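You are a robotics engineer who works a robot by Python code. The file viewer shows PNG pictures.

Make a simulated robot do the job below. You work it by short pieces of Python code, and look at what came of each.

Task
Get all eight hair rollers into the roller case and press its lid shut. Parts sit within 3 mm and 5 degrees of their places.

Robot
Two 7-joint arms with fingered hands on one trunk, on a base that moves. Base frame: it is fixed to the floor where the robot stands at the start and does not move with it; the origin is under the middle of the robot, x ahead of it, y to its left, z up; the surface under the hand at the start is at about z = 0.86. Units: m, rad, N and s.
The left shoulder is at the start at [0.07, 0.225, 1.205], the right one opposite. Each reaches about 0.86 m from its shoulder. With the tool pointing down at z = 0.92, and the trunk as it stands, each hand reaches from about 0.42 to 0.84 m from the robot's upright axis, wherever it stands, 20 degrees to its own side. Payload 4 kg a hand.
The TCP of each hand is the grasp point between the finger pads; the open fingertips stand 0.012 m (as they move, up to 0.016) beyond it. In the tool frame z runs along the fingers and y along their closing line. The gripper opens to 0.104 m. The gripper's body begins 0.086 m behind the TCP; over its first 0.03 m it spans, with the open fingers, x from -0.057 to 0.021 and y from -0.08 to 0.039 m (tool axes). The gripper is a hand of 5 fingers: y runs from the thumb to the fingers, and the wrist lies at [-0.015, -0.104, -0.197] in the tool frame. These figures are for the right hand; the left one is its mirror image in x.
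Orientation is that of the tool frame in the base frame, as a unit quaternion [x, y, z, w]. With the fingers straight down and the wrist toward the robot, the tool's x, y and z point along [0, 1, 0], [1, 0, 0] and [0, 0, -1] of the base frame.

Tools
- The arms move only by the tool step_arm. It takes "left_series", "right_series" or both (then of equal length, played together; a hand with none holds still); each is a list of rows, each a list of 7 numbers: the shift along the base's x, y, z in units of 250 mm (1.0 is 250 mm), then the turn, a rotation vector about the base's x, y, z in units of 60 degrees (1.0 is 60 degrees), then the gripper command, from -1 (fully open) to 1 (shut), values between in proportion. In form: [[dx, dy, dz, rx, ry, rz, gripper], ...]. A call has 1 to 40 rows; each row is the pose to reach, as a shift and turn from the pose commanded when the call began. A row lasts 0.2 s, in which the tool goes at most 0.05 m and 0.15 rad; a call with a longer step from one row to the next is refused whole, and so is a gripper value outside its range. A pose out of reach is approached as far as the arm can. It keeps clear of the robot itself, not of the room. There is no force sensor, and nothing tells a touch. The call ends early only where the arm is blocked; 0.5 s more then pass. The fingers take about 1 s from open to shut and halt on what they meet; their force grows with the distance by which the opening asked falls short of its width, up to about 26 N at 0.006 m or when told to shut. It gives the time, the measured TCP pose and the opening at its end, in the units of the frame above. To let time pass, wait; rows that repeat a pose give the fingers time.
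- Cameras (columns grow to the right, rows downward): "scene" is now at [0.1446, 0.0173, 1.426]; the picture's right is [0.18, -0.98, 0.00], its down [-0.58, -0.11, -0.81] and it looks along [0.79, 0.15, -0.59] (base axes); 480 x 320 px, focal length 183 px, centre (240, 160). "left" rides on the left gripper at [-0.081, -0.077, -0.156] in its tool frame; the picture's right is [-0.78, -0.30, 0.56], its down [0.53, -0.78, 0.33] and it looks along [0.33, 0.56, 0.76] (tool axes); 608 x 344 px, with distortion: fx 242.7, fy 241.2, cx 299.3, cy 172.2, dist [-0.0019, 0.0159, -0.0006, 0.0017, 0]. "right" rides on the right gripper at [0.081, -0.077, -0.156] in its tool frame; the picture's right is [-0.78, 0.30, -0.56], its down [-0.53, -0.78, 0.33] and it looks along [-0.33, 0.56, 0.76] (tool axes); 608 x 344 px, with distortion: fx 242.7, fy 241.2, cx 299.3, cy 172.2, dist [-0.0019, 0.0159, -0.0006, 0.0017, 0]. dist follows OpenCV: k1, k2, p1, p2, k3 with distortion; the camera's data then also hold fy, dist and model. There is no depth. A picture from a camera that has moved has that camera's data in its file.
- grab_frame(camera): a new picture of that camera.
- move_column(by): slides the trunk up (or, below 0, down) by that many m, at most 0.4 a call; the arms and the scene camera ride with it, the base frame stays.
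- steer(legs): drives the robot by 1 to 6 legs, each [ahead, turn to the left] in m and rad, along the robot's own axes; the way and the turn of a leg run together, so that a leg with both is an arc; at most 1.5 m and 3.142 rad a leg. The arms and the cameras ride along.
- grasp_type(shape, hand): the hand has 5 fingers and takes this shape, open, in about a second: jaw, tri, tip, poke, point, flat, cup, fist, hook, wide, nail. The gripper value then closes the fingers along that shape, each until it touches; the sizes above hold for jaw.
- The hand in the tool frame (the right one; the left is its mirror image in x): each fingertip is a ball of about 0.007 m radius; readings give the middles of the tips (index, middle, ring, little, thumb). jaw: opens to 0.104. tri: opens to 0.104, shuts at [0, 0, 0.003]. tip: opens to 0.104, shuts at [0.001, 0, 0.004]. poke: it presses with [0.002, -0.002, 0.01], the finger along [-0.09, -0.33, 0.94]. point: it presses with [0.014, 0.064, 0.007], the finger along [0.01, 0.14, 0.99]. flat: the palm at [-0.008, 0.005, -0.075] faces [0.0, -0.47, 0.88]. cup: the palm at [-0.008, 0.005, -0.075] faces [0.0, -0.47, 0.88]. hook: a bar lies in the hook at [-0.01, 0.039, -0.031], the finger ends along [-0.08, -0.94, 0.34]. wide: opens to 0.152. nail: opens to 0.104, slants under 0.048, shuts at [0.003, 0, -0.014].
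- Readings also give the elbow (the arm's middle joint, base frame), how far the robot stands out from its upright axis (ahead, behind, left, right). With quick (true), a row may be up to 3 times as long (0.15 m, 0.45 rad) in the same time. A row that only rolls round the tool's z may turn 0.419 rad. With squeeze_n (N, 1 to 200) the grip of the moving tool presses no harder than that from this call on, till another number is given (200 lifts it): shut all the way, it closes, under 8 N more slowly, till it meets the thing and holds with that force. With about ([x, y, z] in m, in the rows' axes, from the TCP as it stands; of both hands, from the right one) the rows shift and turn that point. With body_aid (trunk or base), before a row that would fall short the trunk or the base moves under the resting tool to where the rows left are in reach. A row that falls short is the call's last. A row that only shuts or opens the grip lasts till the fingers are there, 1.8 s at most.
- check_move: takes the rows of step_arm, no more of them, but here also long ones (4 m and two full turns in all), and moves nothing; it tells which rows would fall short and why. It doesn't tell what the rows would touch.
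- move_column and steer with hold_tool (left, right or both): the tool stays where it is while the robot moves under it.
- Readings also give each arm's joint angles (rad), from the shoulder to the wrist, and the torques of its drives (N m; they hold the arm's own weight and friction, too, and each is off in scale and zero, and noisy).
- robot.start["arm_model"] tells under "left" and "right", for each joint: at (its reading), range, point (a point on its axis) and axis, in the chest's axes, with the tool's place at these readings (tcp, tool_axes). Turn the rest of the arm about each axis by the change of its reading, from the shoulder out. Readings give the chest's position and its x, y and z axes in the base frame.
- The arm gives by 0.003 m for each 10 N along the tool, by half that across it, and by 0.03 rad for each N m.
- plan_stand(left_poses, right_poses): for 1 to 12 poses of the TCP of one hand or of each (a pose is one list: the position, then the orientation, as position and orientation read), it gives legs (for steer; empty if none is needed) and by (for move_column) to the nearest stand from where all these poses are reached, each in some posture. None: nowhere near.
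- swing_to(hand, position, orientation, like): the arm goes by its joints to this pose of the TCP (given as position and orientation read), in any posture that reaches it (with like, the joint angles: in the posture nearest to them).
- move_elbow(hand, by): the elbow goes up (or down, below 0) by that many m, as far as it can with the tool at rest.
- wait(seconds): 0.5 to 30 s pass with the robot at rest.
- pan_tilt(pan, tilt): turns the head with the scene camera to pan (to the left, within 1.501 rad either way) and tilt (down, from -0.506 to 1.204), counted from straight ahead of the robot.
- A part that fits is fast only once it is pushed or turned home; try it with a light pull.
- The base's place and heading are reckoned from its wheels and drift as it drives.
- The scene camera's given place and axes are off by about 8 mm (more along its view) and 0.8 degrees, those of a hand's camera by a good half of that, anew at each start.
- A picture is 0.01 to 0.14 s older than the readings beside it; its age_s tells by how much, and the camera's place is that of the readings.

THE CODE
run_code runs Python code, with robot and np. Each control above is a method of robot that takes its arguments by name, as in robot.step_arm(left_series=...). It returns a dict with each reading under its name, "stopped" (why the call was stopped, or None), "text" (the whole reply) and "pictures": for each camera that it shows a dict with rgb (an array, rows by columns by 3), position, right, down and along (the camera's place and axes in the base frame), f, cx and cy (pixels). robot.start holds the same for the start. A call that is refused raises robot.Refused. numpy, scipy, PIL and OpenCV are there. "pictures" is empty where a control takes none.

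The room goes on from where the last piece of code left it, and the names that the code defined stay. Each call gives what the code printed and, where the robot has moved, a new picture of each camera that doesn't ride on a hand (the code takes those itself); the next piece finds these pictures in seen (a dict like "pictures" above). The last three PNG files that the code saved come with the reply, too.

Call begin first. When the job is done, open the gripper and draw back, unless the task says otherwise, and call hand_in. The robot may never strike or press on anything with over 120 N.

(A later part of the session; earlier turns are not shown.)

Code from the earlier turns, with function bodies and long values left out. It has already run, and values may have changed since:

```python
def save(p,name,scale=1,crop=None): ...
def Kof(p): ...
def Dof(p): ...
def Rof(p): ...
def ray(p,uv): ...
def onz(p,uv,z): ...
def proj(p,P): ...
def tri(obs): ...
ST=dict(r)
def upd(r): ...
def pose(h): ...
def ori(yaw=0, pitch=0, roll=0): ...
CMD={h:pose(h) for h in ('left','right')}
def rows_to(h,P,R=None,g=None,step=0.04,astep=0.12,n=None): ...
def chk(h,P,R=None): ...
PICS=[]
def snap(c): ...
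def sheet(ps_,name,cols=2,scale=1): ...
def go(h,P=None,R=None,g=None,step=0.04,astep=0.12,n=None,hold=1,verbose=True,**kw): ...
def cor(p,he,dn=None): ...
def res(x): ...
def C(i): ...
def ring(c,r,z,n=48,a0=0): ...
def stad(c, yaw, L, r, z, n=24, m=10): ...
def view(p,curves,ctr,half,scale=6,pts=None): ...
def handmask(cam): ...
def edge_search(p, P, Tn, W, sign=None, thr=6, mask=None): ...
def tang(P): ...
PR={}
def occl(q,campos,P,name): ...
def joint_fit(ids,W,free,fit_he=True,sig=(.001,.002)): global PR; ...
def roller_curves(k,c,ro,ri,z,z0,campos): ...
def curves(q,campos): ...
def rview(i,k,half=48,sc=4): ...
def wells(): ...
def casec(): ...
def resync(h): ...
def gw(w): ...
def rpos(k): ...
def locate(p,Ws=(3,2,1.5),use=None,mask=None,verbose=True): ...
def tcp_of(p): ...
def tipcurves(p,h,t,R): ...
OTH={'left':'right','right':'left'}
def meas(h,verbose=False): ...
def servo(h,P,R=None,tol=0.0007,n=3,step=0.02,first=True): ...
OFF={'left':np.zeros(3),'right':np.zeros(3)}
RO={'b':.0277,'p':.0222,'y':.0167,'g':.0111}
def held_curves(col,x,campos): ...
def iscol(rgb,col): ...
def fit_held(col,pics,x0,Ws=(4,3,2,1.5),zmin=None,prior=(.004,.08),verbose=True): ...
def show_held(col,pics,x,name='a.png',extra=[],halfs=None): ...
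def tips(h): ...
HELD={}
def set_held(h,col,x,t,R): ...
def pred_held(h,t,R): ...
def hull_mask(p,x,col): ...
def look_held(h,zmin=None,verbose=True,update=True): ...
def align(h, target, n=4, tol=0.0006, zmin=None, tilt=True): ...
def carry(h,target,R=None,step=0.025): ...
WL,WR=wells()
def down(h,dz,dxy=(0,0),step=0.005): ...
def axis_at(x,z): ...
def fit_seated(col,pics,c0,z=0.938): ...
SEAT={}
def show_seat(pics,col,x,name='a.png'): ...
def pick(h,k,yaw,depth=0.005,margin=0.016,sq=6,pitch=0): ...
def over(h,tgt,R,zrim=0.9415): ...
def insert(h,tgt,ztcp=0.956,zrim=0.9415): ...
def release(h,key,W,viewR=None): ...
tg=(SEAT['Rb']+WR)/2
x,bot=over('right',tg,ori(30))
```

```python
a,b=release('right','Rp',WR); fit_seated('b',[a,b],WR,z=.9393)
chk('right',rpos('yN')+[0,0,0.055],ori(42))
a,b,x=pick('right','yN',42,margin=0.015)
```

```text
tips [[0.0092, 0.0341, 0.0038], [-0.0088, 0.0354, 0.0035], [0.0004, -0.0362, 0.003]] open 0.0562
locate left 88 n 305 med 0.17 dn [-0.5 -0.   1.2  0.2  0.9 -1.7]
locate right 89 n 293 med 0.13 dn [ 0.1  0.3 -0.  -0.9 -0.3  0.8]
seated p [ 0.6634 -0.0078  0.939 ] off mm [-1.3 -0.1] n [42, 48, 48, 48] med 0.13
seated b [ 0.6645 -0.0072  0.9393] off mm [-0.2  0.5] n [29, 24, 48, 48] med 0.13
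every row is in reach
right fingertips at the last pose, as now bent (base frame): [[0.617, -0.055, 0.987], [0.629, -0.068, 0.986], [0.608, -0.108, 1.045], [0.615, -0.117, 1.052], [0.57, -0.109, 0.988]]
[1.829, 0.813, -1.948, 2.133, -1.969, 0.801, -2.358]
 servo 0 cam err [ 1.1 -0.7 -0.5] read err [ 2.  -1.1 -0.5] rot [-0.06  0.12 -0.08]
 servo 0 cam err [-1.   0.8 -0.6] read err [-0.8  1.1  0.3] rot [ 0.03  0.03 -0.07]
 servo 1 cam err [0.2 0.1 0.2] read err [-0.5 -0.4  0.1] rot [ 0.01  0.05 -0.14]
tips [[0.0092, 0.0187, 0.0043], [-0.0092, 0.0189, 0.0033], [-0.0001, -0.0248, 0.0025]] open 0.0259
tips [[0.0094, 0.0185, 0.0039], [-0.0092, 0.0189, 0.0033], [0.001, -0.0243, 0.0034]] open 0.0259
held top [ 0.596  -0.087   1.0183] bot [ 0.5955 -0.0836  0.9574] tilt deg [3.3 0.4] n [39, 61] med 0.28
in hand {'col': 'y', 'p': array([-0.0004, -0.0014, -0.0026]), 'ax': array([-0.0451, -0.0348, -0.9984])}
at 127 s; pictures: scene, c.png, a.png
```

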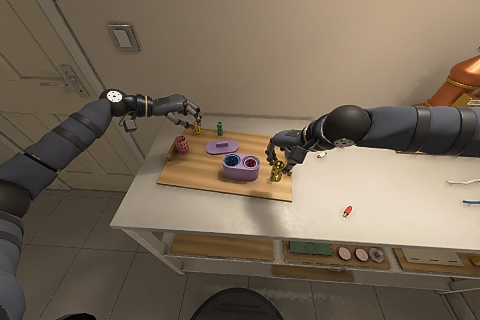

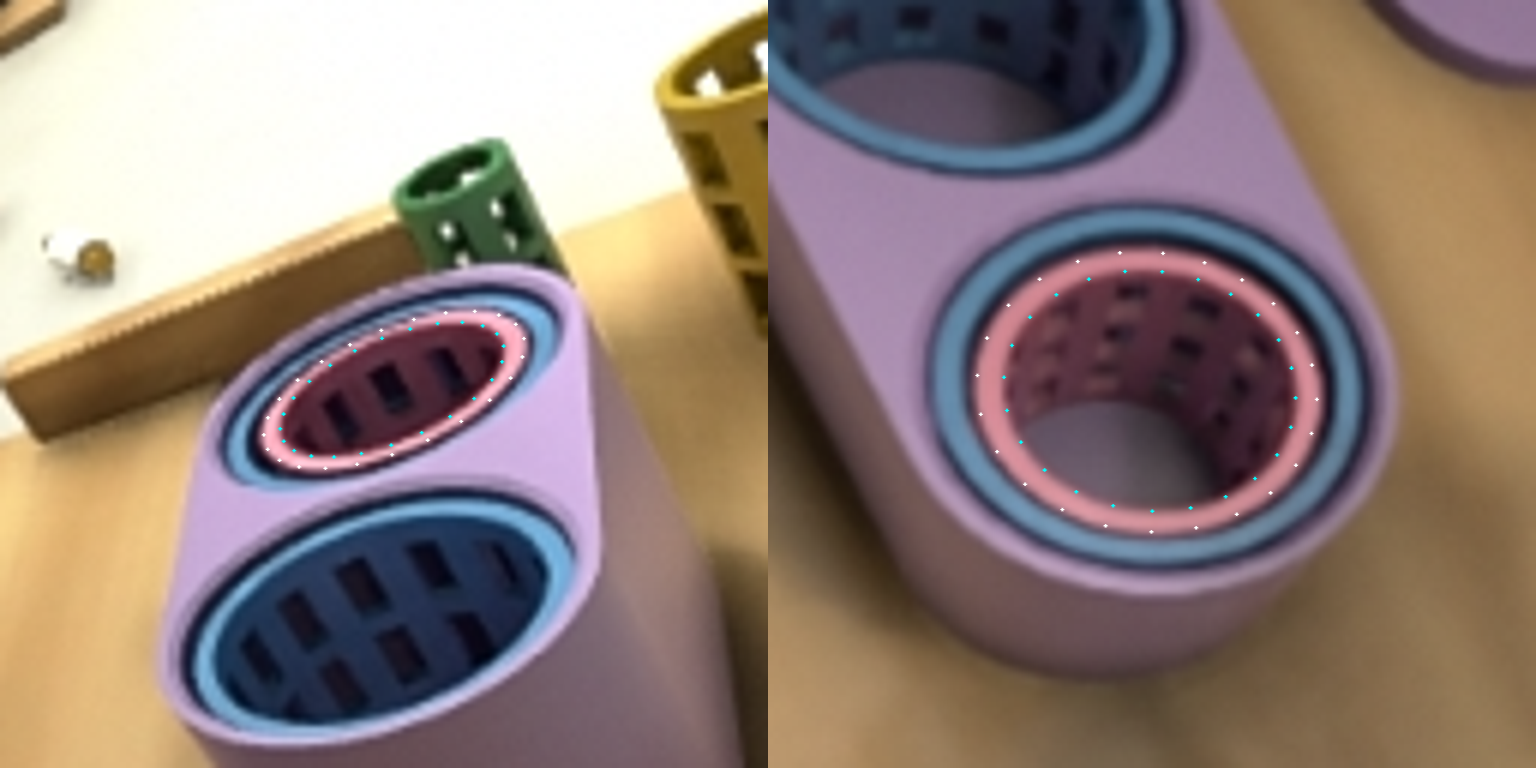

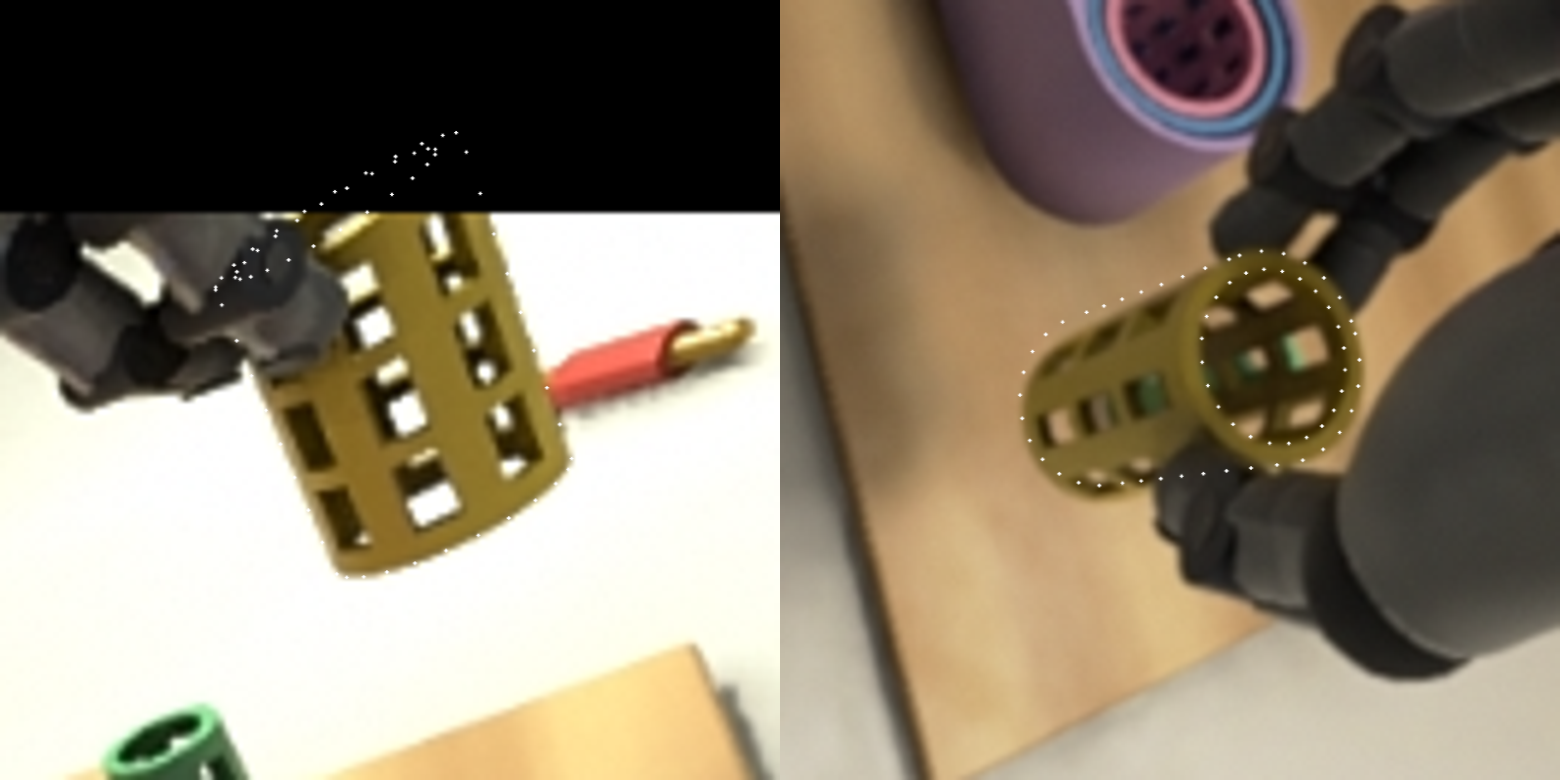

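```python
pc=C(b)
for P in [x[:3]+[0,0,-0.02]+ (pc['position']-x[:3])*[.1,.1,0], x[:3]+[0,0,-0.04]+ (pc['position']-x[:3])*[.1,.1,0], [0.57,-0.05,0.875],[0.59,-0.11,0.875]]:
    u,v=proj(pc,np.array(P))[0].round().astype(int); print(pc['rgb'][v-1:v+2,u-1:u+2].reshape(-1,3).mean(0))
def iscol(rgb,col):
    r,g,b=[rgb[...,i].astype(float)+2 for i in range(3)]
    if col=='b': return (b>r*1.1)&(g>r*1.03)
    if col=='p': return (r>g*1.22)&(b>g*0.9)&(r>b*1.12)
    if col=='g': return (g>r*1.12)&(g>b*1.1)
    if col=='y': return (b/g<0.56+1.6*(g/r-0.8))&(b/g<0.8)&(g/r>0.72)&(g/r<1.08)
ims=[]
for p in (a,b,PICS[19],PICS[22]):
    im=p['rgb'].copy(); im[iscol(im,'y')]=(255,0,255); ims.append(im)
sheet(ims,'b.png',2,1.2)
t,R=tcp_of(b)
x,bot=fit_held('y',[a,b],np.r_[t+[0,0,.005],0,0]); set_held('right','y',x,t,R); print(HELD['right']); show_held('y',[a,b],x)
```

```text
[61.4444 69.2222 33.5556]
[84.8889 74.4444 42.1111]
[63.4444 53.6667 39.8889]
[214.8889 186.4444 137.8889]
held top [ 0.596  -0.0871  1.0183] bot [ 0.5955 -0.0835  0.9574] tilt deg [3.4 0.5] n [41, 63] med 0.28
{'col': 'y', 'p': array([-0.0004, -0.0014, -0.0026]), 'ax': array([-0.0464, -0.0356, -0.9983])}
at 127 s; pictures: b.png, a.png
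```

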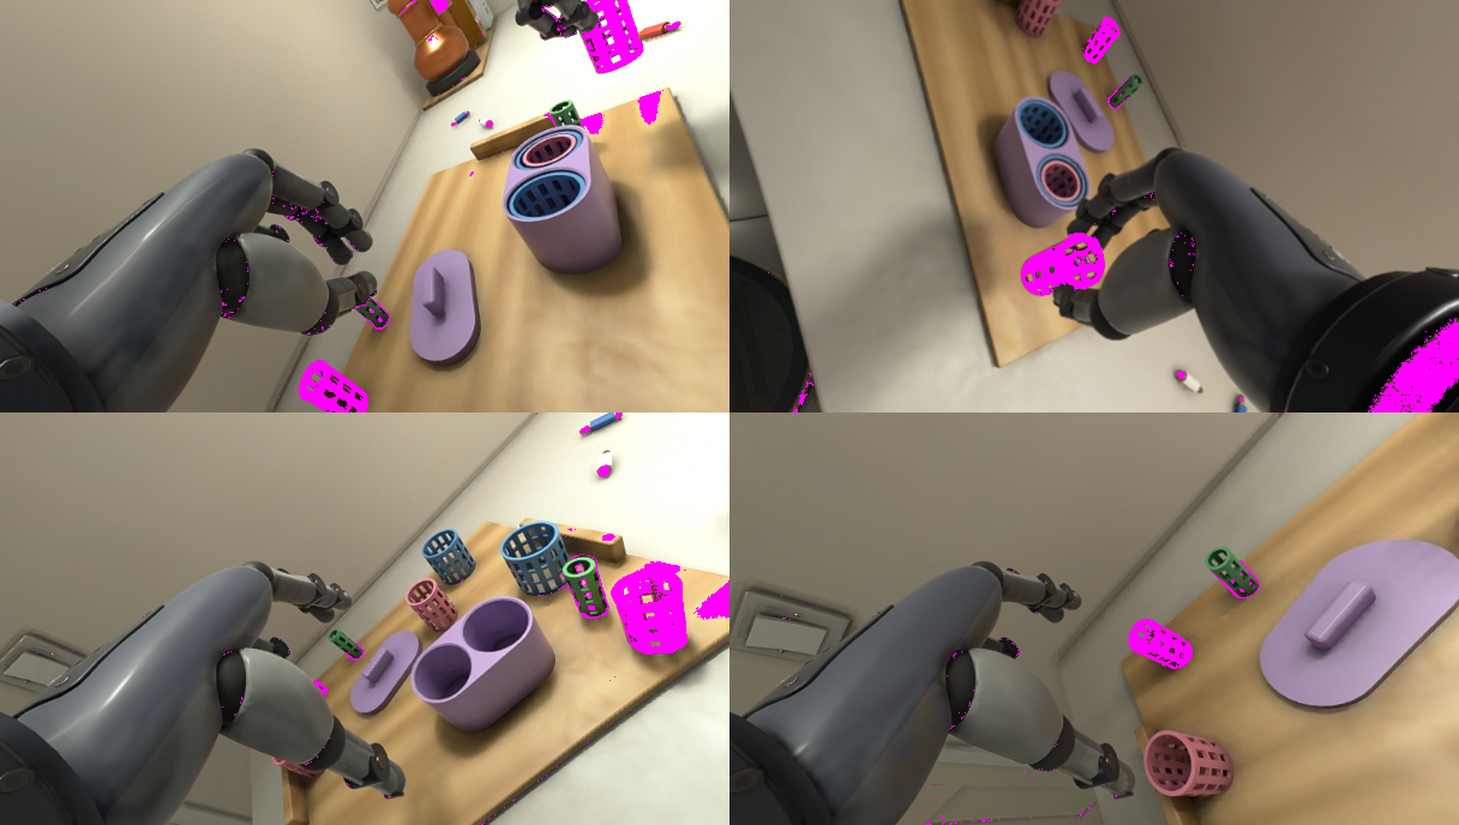

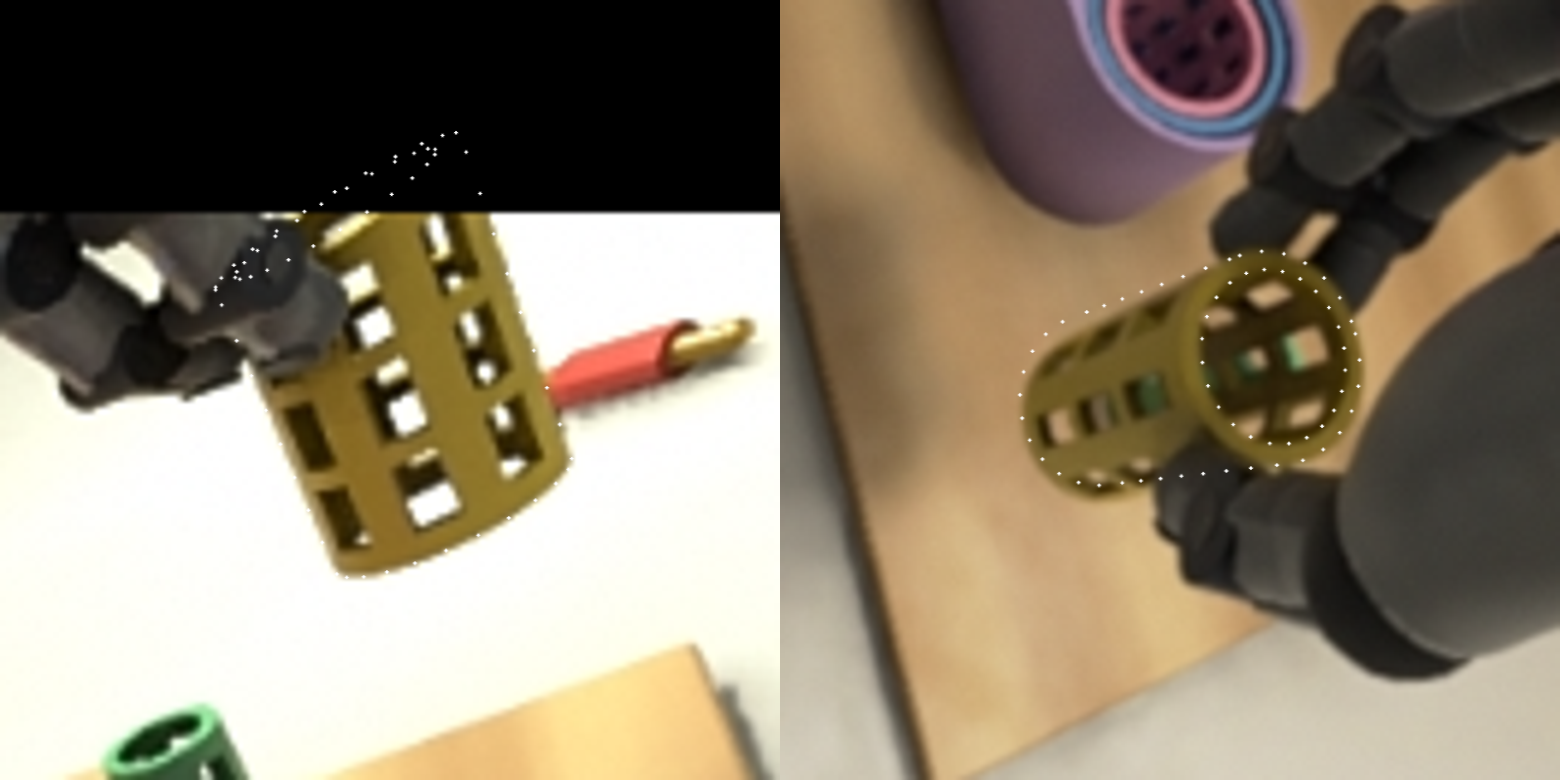

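```python
_hc=held_curves
def held_curves(col,x,campos):
    return [(nm,P,T,N,(None if (col=='y' and nm!='in') else sg),v) for nm,P,T,N,sg,v in _hc(col,x,campos)]
x,bot=fit_held('y',[a,b],np.r_[t+[0,0,.005],0,0]); set_held('right','y',x,t,R); print(HELD['right'])
fit_held('y',[b],x)
show_held('y',[a,b],x,'b.png')
tg=(SEAT['Rp']+WR)/2
carry('right',np.array([tg[0],tg[1],0.9415+0.018]),ori(30))
a,b,x,bot=look_held('right'); print(HELD['right']); show_held('y',[a,b],x,'a.png')
```

```text
held top [ 0.5962 -0.0871  1.0184] bot [ 0.5952 -0.0868  0.9574] tilt deg [0.3 1. ] n [46, 110] med 0.34
{'col': 'y', 'p': array([-0.0006, -0.0013, -0.0028]), 'ax': array([-0.0132,  0.0061, -0.9999])}
held top [ 0.5944 -0.0869  1.0208] bot [ 0.594  -0.0873  0.9598] tilt deg [-0.4  0.4] n [108] med 0.16
right at [ 0.6647 -0.0069  1.0186] err mm [-0.8  1.   0.4] rot [-0.02  0.04  0.1 ] open 0.0259 t 128.6
held top [ 0.6629 -0.0084  1.0225] bot [ 0.6633 -0.0072  0.9615] tilt deg [ 1.1 -0.4] n [85, 89] med 0.22
   vs predicted [-0.7  0.1  1.2] [ 1.2 -0.5]
{'col': 'y', 'p': array([-0.0002, -0.0019, -0.0039]), 'ax': array([-0.0265, -0.0122, -0.9996])}
at 129 s; pictures: scene, b.png, a.png
```

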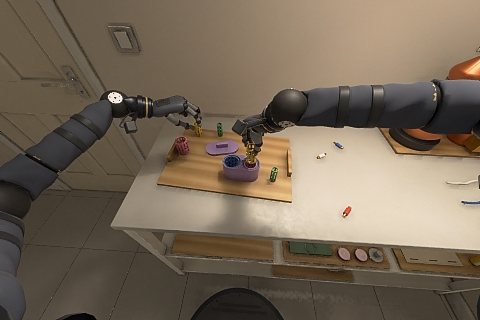

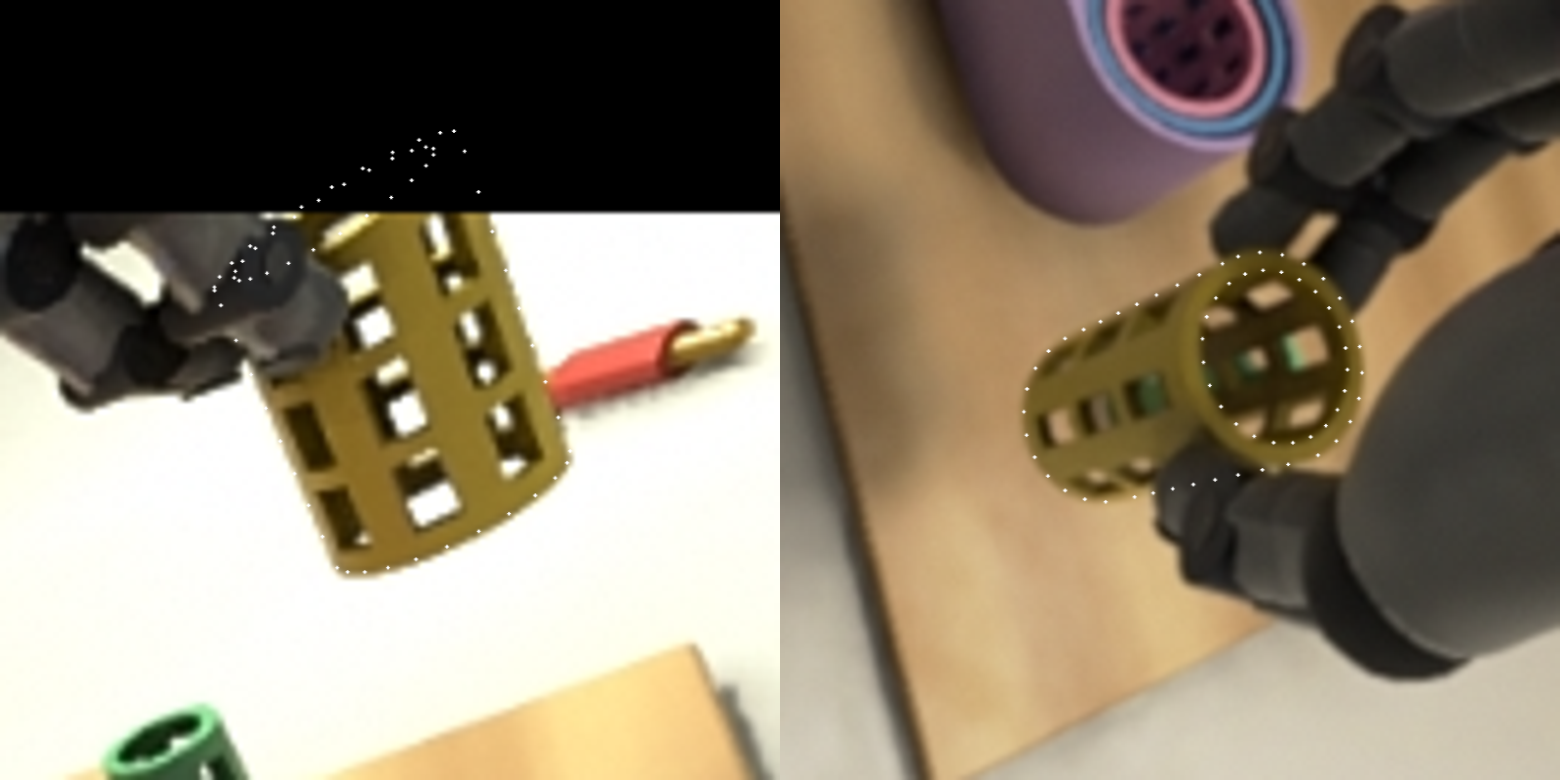

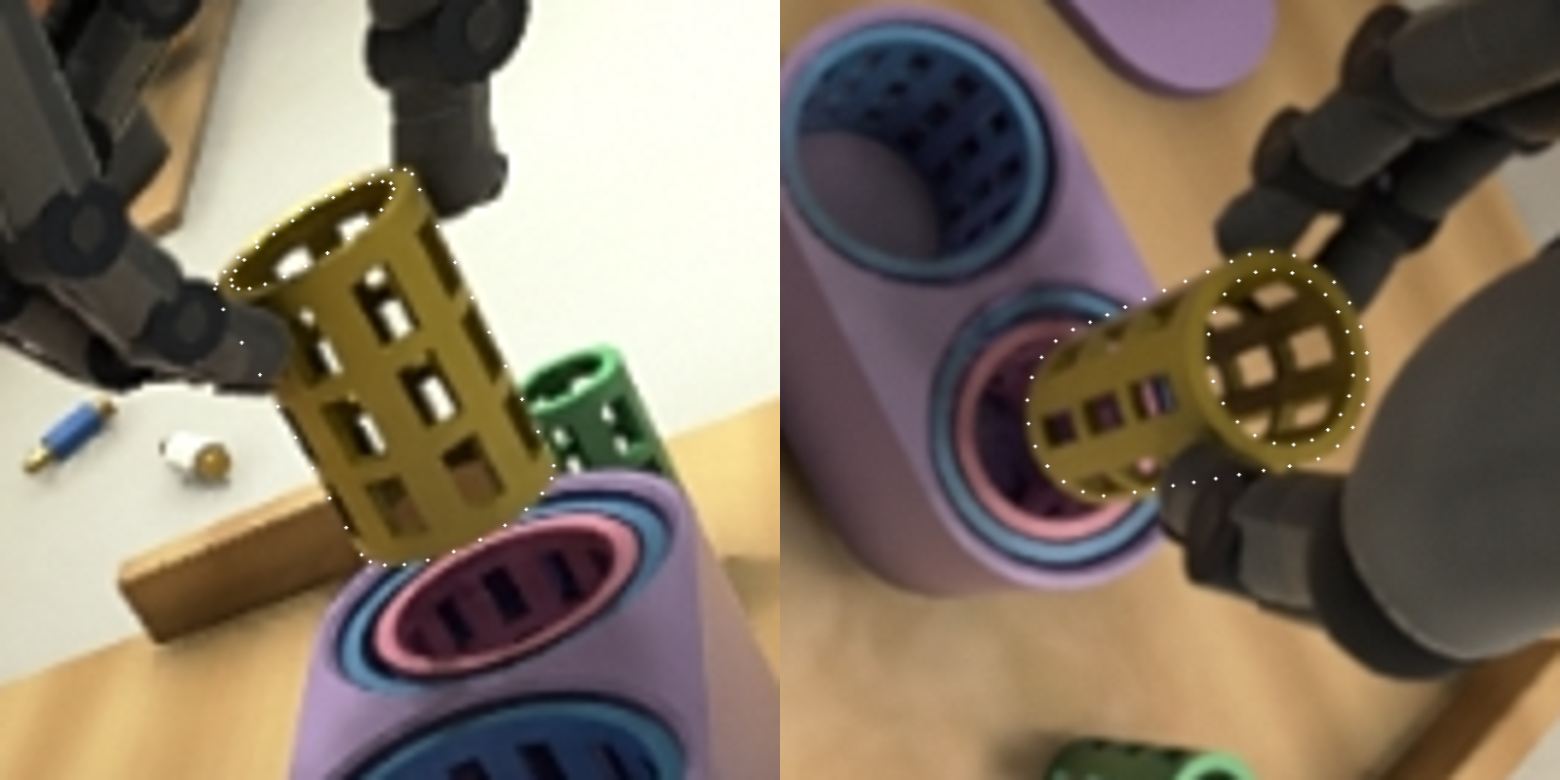

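```python
x,bot=over('right',tg,ori(30))
if np.linalg.norm((bot-tg)[:2])<0.0011: ok=insert('right',tg,ztcp=0.9555)
```

```text
right at [ 0.6651 -0.0062  1.0141] err mm [-1.5  1.1 -0.1] rot [ 0.02  0.05 -0.  ] open 0.0259 t 129.3
 align 0 bot err [ 0.9 -0.1  1.4] tilt [-0.  -0.3]
 align 1 bot err [ 0.3 -0.2  0.3] tilt [-0.1 -0.5]
 insert tcp z 0.9905 off [ 0.1 -0.8] tilt [-1.4 -1. ] slip [ 0.2 -0.3 -0.4] open 0.0265
 insert tcp z 0.9725 off [-0.3  0.2] tilt [-1.2 -0.6] slip [ 0.1 -0.1 -0.2] open 0.0265
 insert tcp z 0.9554 off [-0.1  0.4] tilt [-1.3 -0.8] slip [-0.1  0.   0.1] open 0.0265
at 135 s; pictures: scene, a.png, b.png
```

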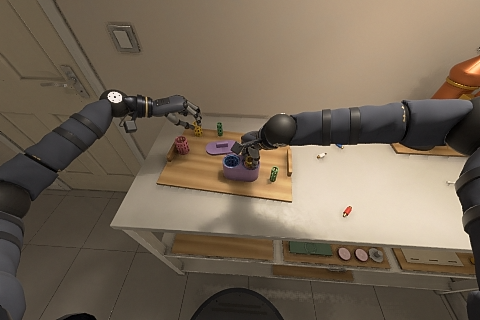

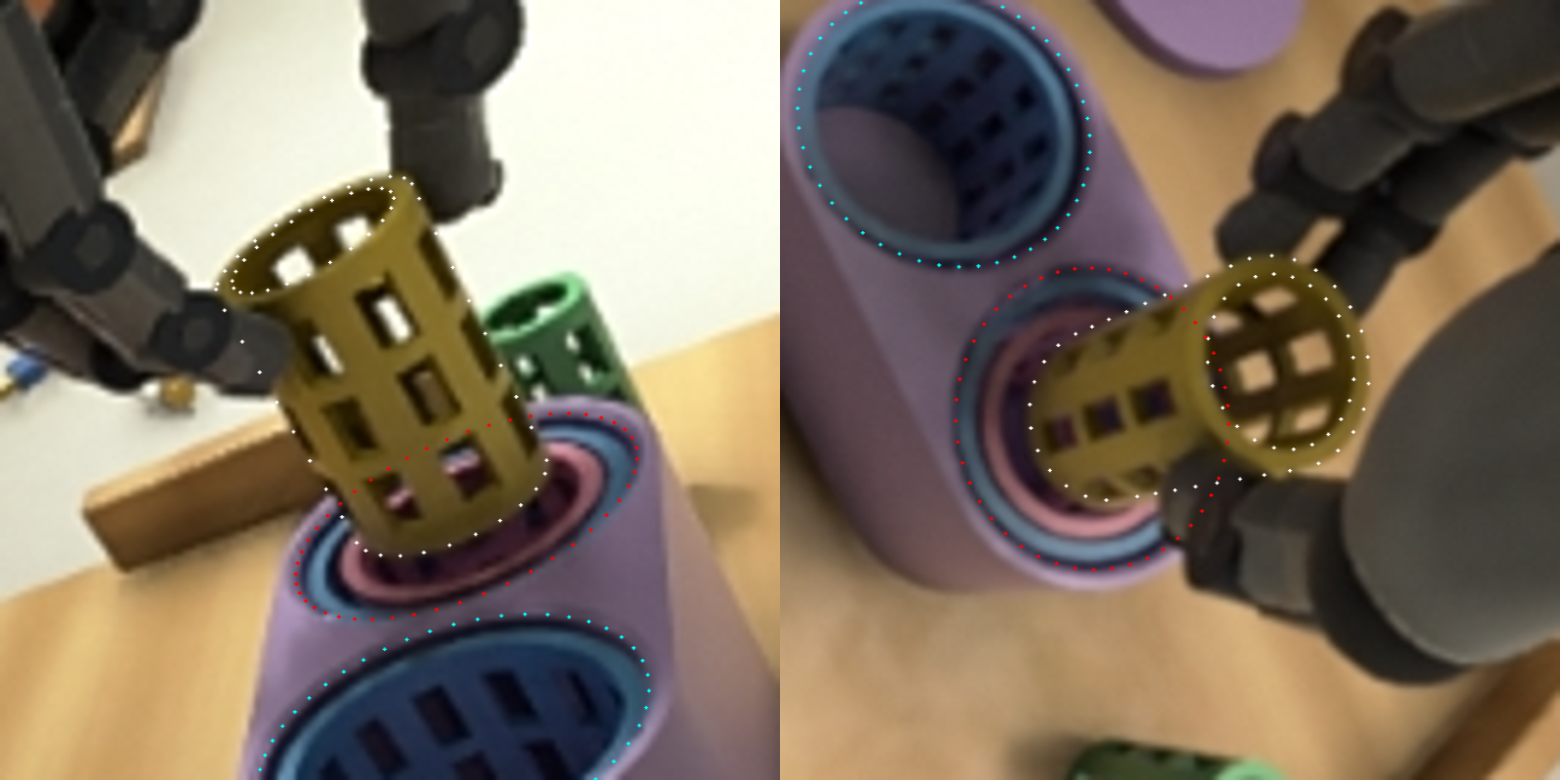

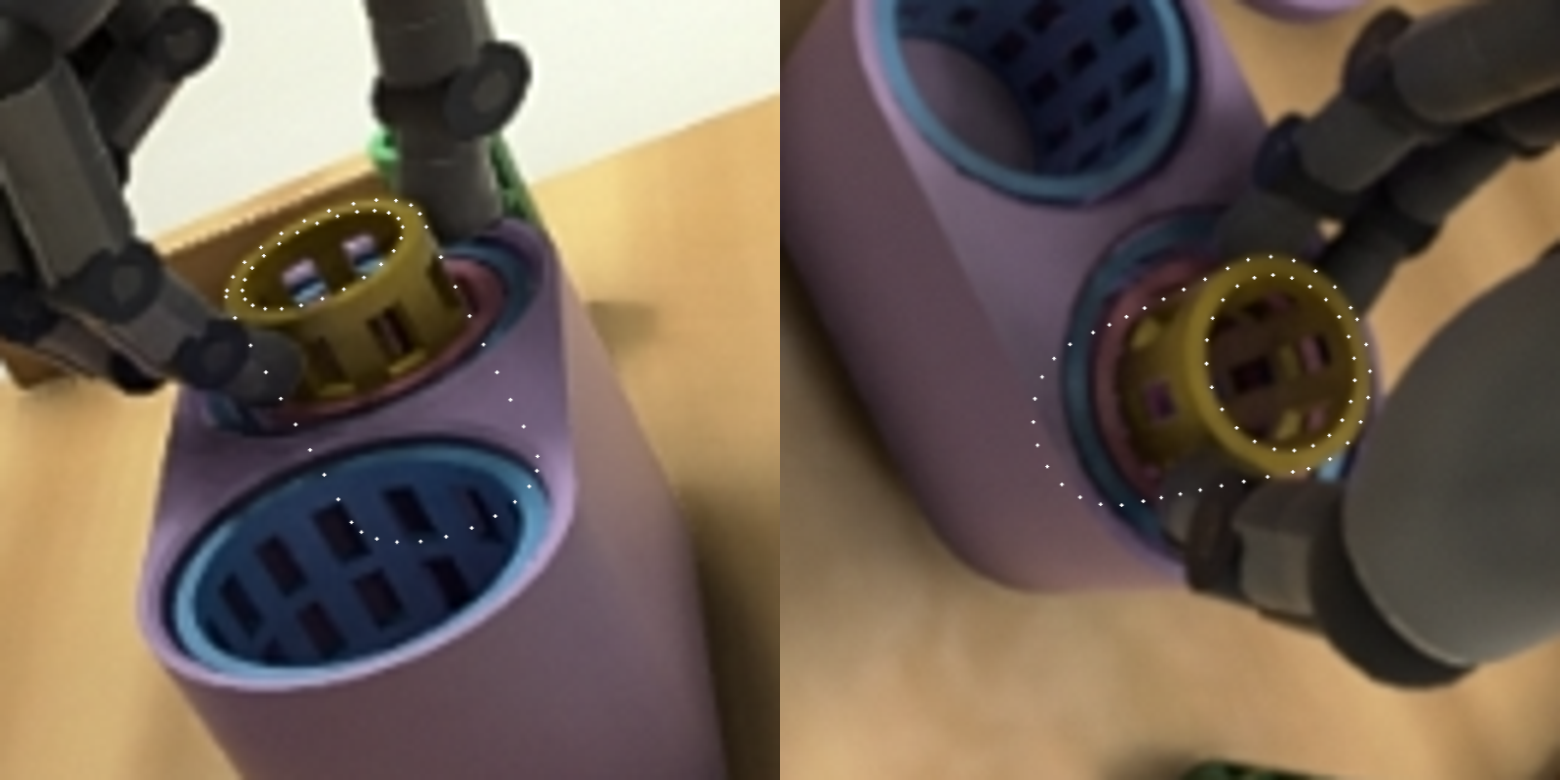

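```python
a,b=release('right','Ry',WR); fit_seated('p',[a,b],WR,z=.9393)
a,b,x=pick('right','gN',20,margin=0.015,sq=5)
```

```text
tips [[0.009, 0.0299, 0.0037], [-0.0084, 0.0298, 0.004], [-0.0001, -0.031, 0.0028]] open 0.0451
locate left 107 n 252 med 0.17 dn [-0.3 -0.5  0.8  0.7 -0.9 -1.9]
locate right 108 n 239 med 0.14 dn [-0.8  0.1  1.2 -0.3 -0.7 -0.3]
seated y [ 0.6627 -0.0088  0.9389] off mm [-2.  -1.1] n [41, 48, 48, 48] med 0.12
seated p [ 0.6634 -0.0078  0.9388] off mm [-1.2 -0.2] n [36, 35, 48, 48] med 0.19
[1.81, 0.703, -1.939, 2.021, -2.115, 0.976, -1.944]
 servo 0 cam err [-1.2  0.3 -0.5] read err [ 0.2 -0.1 -0.9] rot [-0.08 -0.05  0.1 ]
 servo 0 cam err [ 1.5 -0.3  1. ] read err [ 1.  -2.2  1.2] rot [0.09 0.25 0.08]
 servo 1 cam err [-0.4  0.7  0.5] read err [-0.  -0.8  1. ] rot [0.17 0.19 0.06]
 servo 2 cam err [-0.3 -0.4 -0.4] read err [-0.1 -0.9  0.1] rot [0.09 0.21 0.08]
tips [[0.0093, 0.0145, 0.0039], [-0.0078, 0.0142, 0.0047], [-0.0004, -0.0169, 0.0026]] open 0.0161
tips [[0.0093, 0.0145, 0.0039], [-0.0088, 0.014, 0.0041], [-0.0019, -0.0168, 0.0026]] open 0.0146
held top [ 0.6481 -0.0952  1.0193] bot [ 0.6469 -0.0939  0.9583] tilt deg [1.2 1.1] n [103, 86] med 0.19
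in hand {'col': 'g', 'p': array([-0.0011, -0.0003, -0.0054]), 'ax': array([-0.0237,  0.0124, -0.9996])}
at 148 s; pictures: scene, c.png, a.png
```

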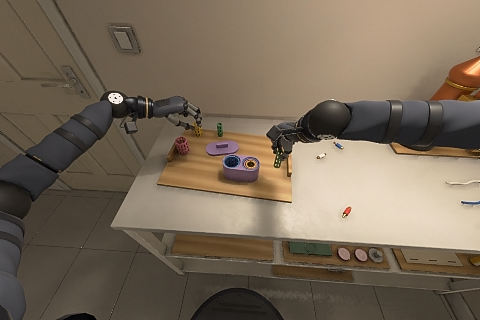

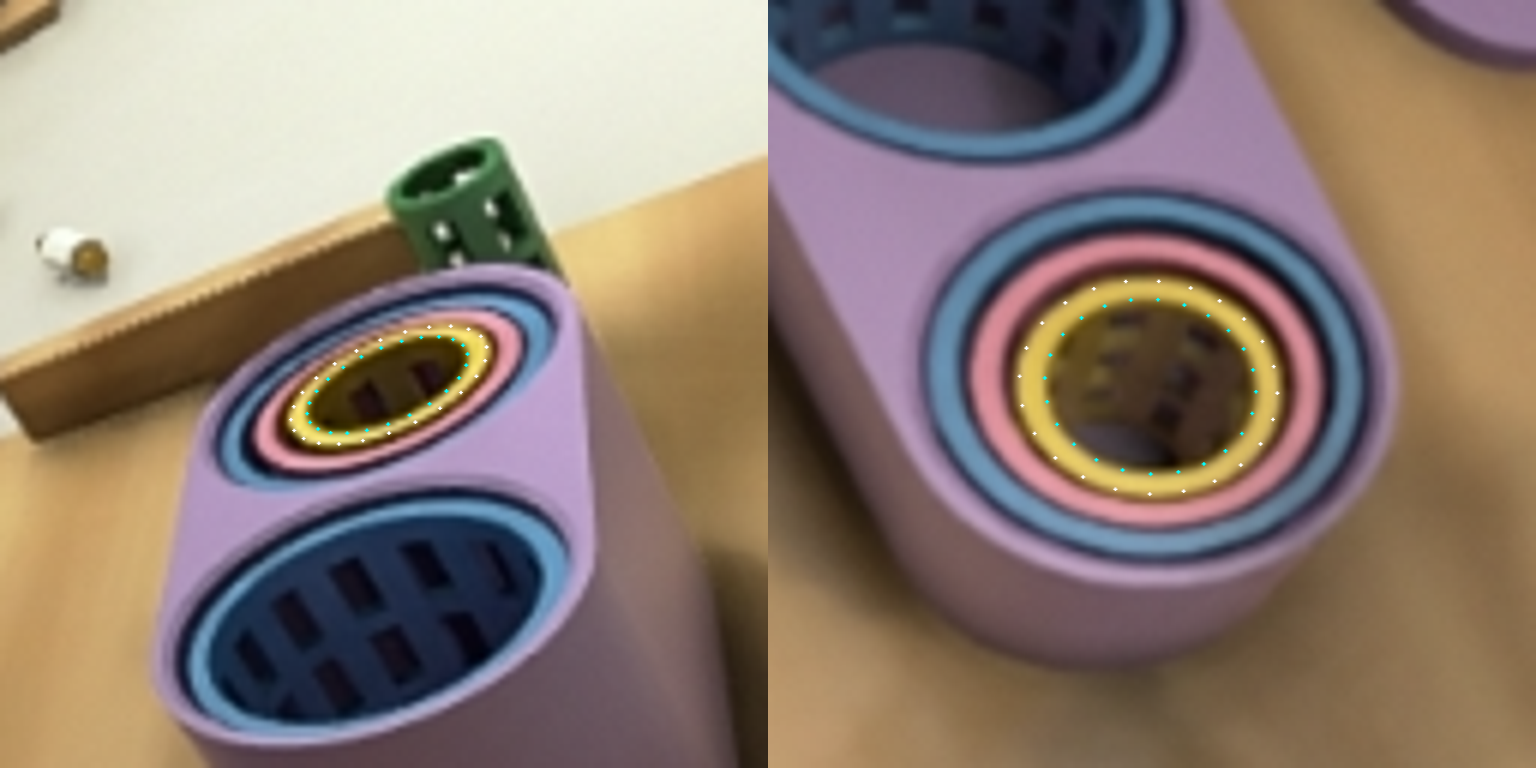

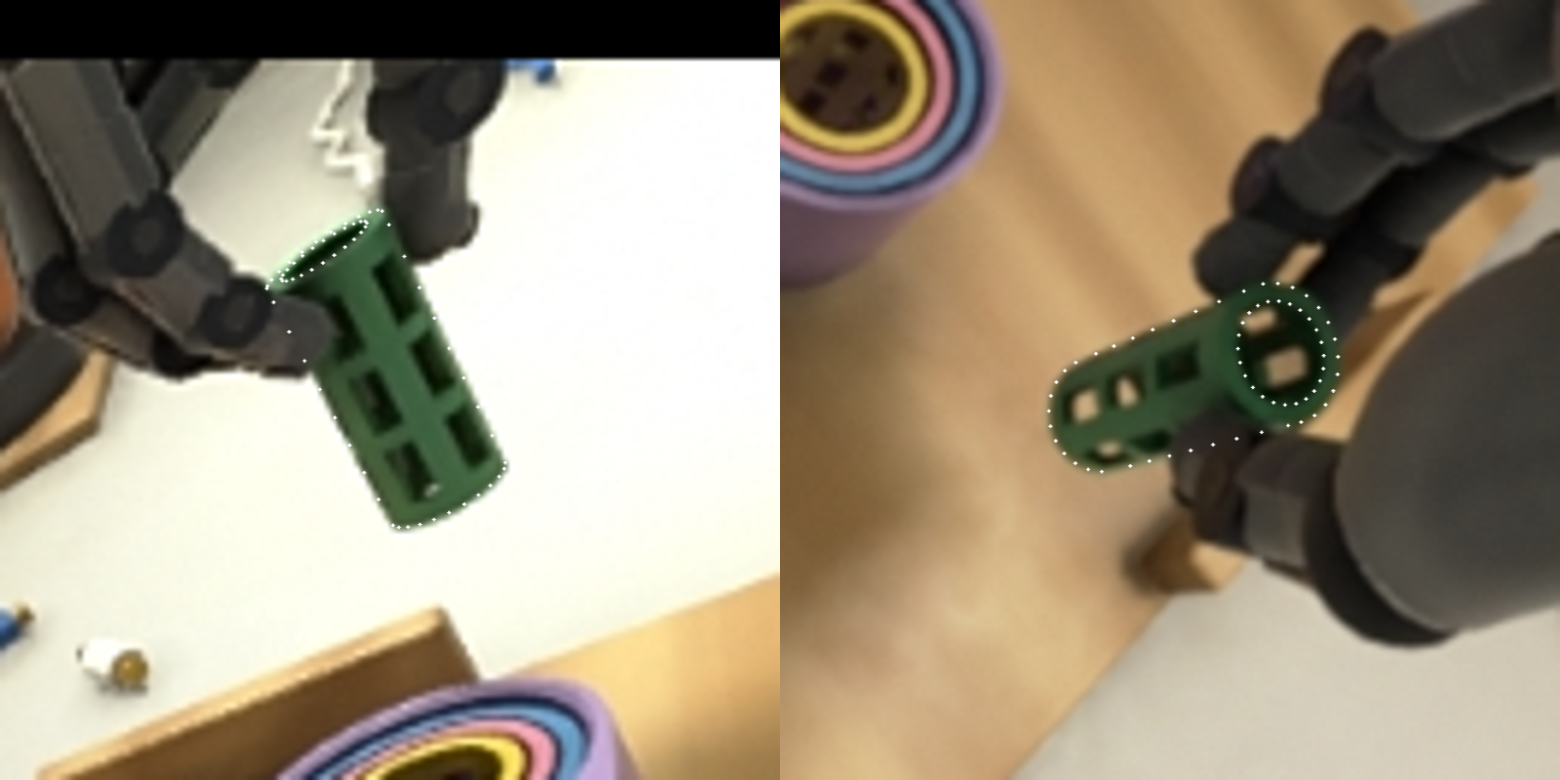

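```python
tg=SEAT['Ry']*0.7+WR*0.3
carry('right',np.array([tg[0],tg[1],0.9415+0.018]),ori(30))
look_held('right')
x,bot=over('right',tg,ori(30))
if np.linalg.norm((bot-tg)[:2])<0.001: ok=insert('right',tg,ztcp=0.9555)
```

```text
right at [ 0.6626 -0.0052  1.0137] err mm [-1.1  3.5 -0. ] rot [ 0.01 -0.09  0.1 ] open 0.0147 t 149.7
held top [ 0.6638 -0.0076  1.0197] bot [ 0.6641 -0.0071  0.9587] tilt deg [ 0.4 -0.3] n [87, 101] med 0.19
   vs predicted [-0.2  0.2  0.1] [ 0.2 -0.3]
right at [ 0.6624 -0.0076  1.0133] err mm [-0.8  2.   0.8] rot [ 0.35  0.28 -0.  ] open 0.0147 t 150.3
 align 0 bot err [-0.4 -0.6  1.2] tilt [0.4 0.1]
 align 1 bot err [-0.2 -0.3  0.1] tilt [0.4 0. ]
 insert tcp z 0.9893 off [ 1.  -0.6] tilt [ 0.1 -0.6] slip [-0.1  0.1  0.3] open 0.0147
 insert tcp z 0.9718 off [ 0.1 -0.9] tilt [-0.  -0.5] slip [-0.5  0.1  0.3] open 0.0155
 insert tcp z 0.9551 off [-0.1 -0.4] tilt [-0.6 -0.5] slip [0.  0.1 0.4] open 0.0155
at 156 s; pictures: scene, a.png, b.png
```

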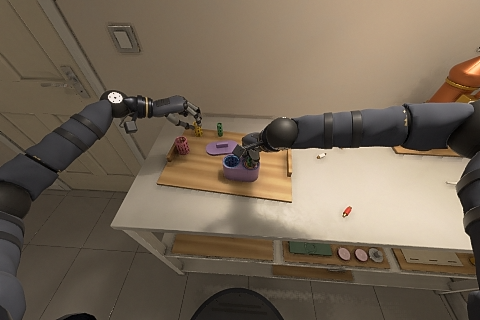

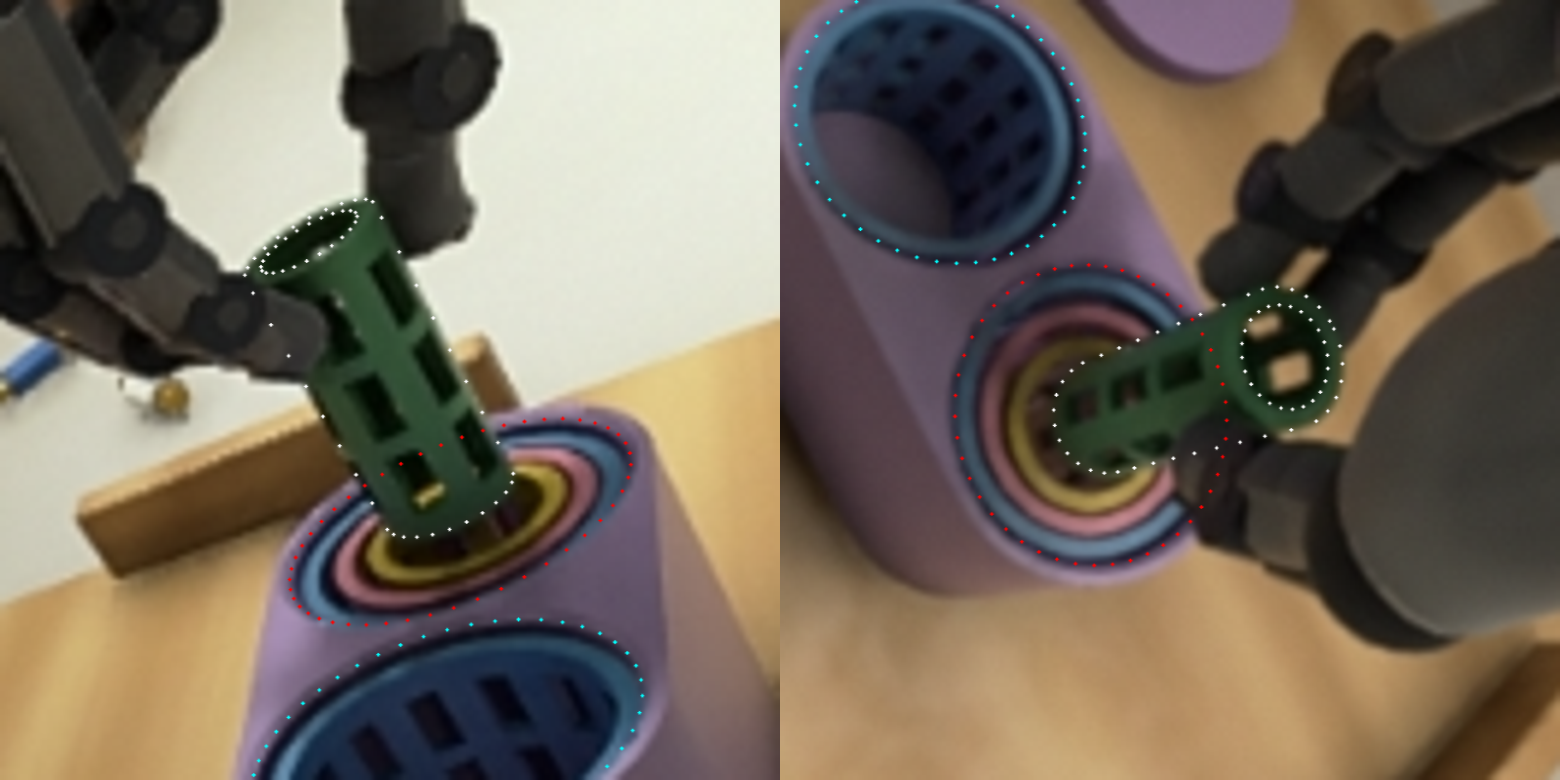

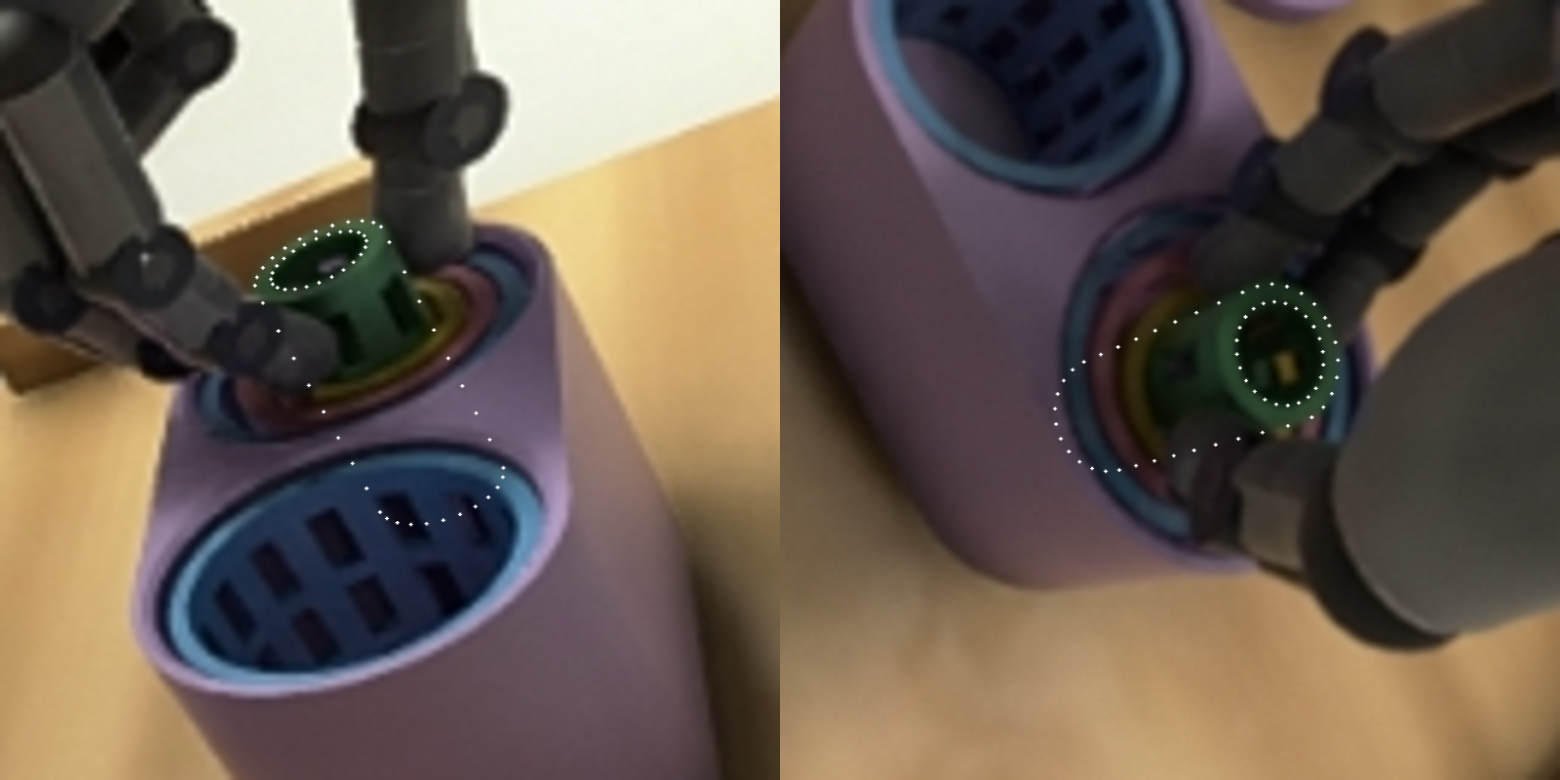

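```python
def lateral(h,T,n=3,tol=0.0005,gain=0.8,ztcp=0.9555):
    for i in range(n+1):
        a,b,x,bot=look_held(h,zmin=0.9445,verbose=False); e=(axis_at(x,x[2]-0.03)-T)[:2]; z=tcp_of(b)[0][2]
        print(' lateral',np.round(e*1000,1),'tilt',np.round(np.degrees(x[3:]),1),'z',round(z,4))
        if np.linalg.norm(e)<tol or i==n: break
        down(h,(z-ztcp)*0.5,-e*gain,step=0.001)
    return a,b,x
u=(WR-SEAT['Ry'])*[1,1,0]; u/=np.linalg.norm(u)
a,b,x=lateral('right',WR+u*0.0021,n=3,tol=0.0006)
a,b,x=lateral('right',WR+u*0.0007,n=2,tol=0.0006)
a,b=release('right','Rg',WR)
for c_ in 'ypb': SEAT['R'+c_]=fit_seated(c_,[a,b],WR,z=.9393)
```

```text
lateral [-3.2 -2.2] tilt [-0.5 -0.7] z 0.9551
 lateral [-1.2  0.6] tilt [-0.5 -0.2] z 0.9542
 lateral [-0.1  0.1] tilt [-0.6 -0.5] z 0.9555
 lateral [1.  0.6] tilt [-0.7 -0.4] z 0.9558
 lateral [ 1.5 -0.3] tilt [-0.6 -0.7] z 0.9558
 lateral [-0.2  0.3] tilt [-0.6  0. ] z 0.9548
tips [[0.0087, 0.0237, 0.0042], [-0.0089, 0.0236, 0.0041], [-0.0003, -0.026, 0.0036]] open 0.0343
locate left 139 n 213 med 0.14 dn [-0.2 -0.3  0.8  0.3 -0.4 -2.6]
locate right 140 n 207 med 0.15 dn [-0.4 -0.4 -0.1 -1.8 -0.6  0.3]
seated g [ 0.6644 -0.006   0.939 ] off mm [-0.3  1.6] n [47, 39, 48, 48] med 0.14
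seated y [ 0.6639 -0.0072  0.9391] off mm [-0.7  0.4] n [46, 48, 48, 48] med 0.12
seated p [ 0.6635 -0.0077  0.939 ] off mm [-1.1 -0.1] n [41, 36, 48, 48] med 0.23
seated b [ 0.6644 -0.0072  0.9393] off mm [-0.2  0.5] n [25, 23, 48, 48] med 0.14
at 164 s; pictures: scene, c.png
```

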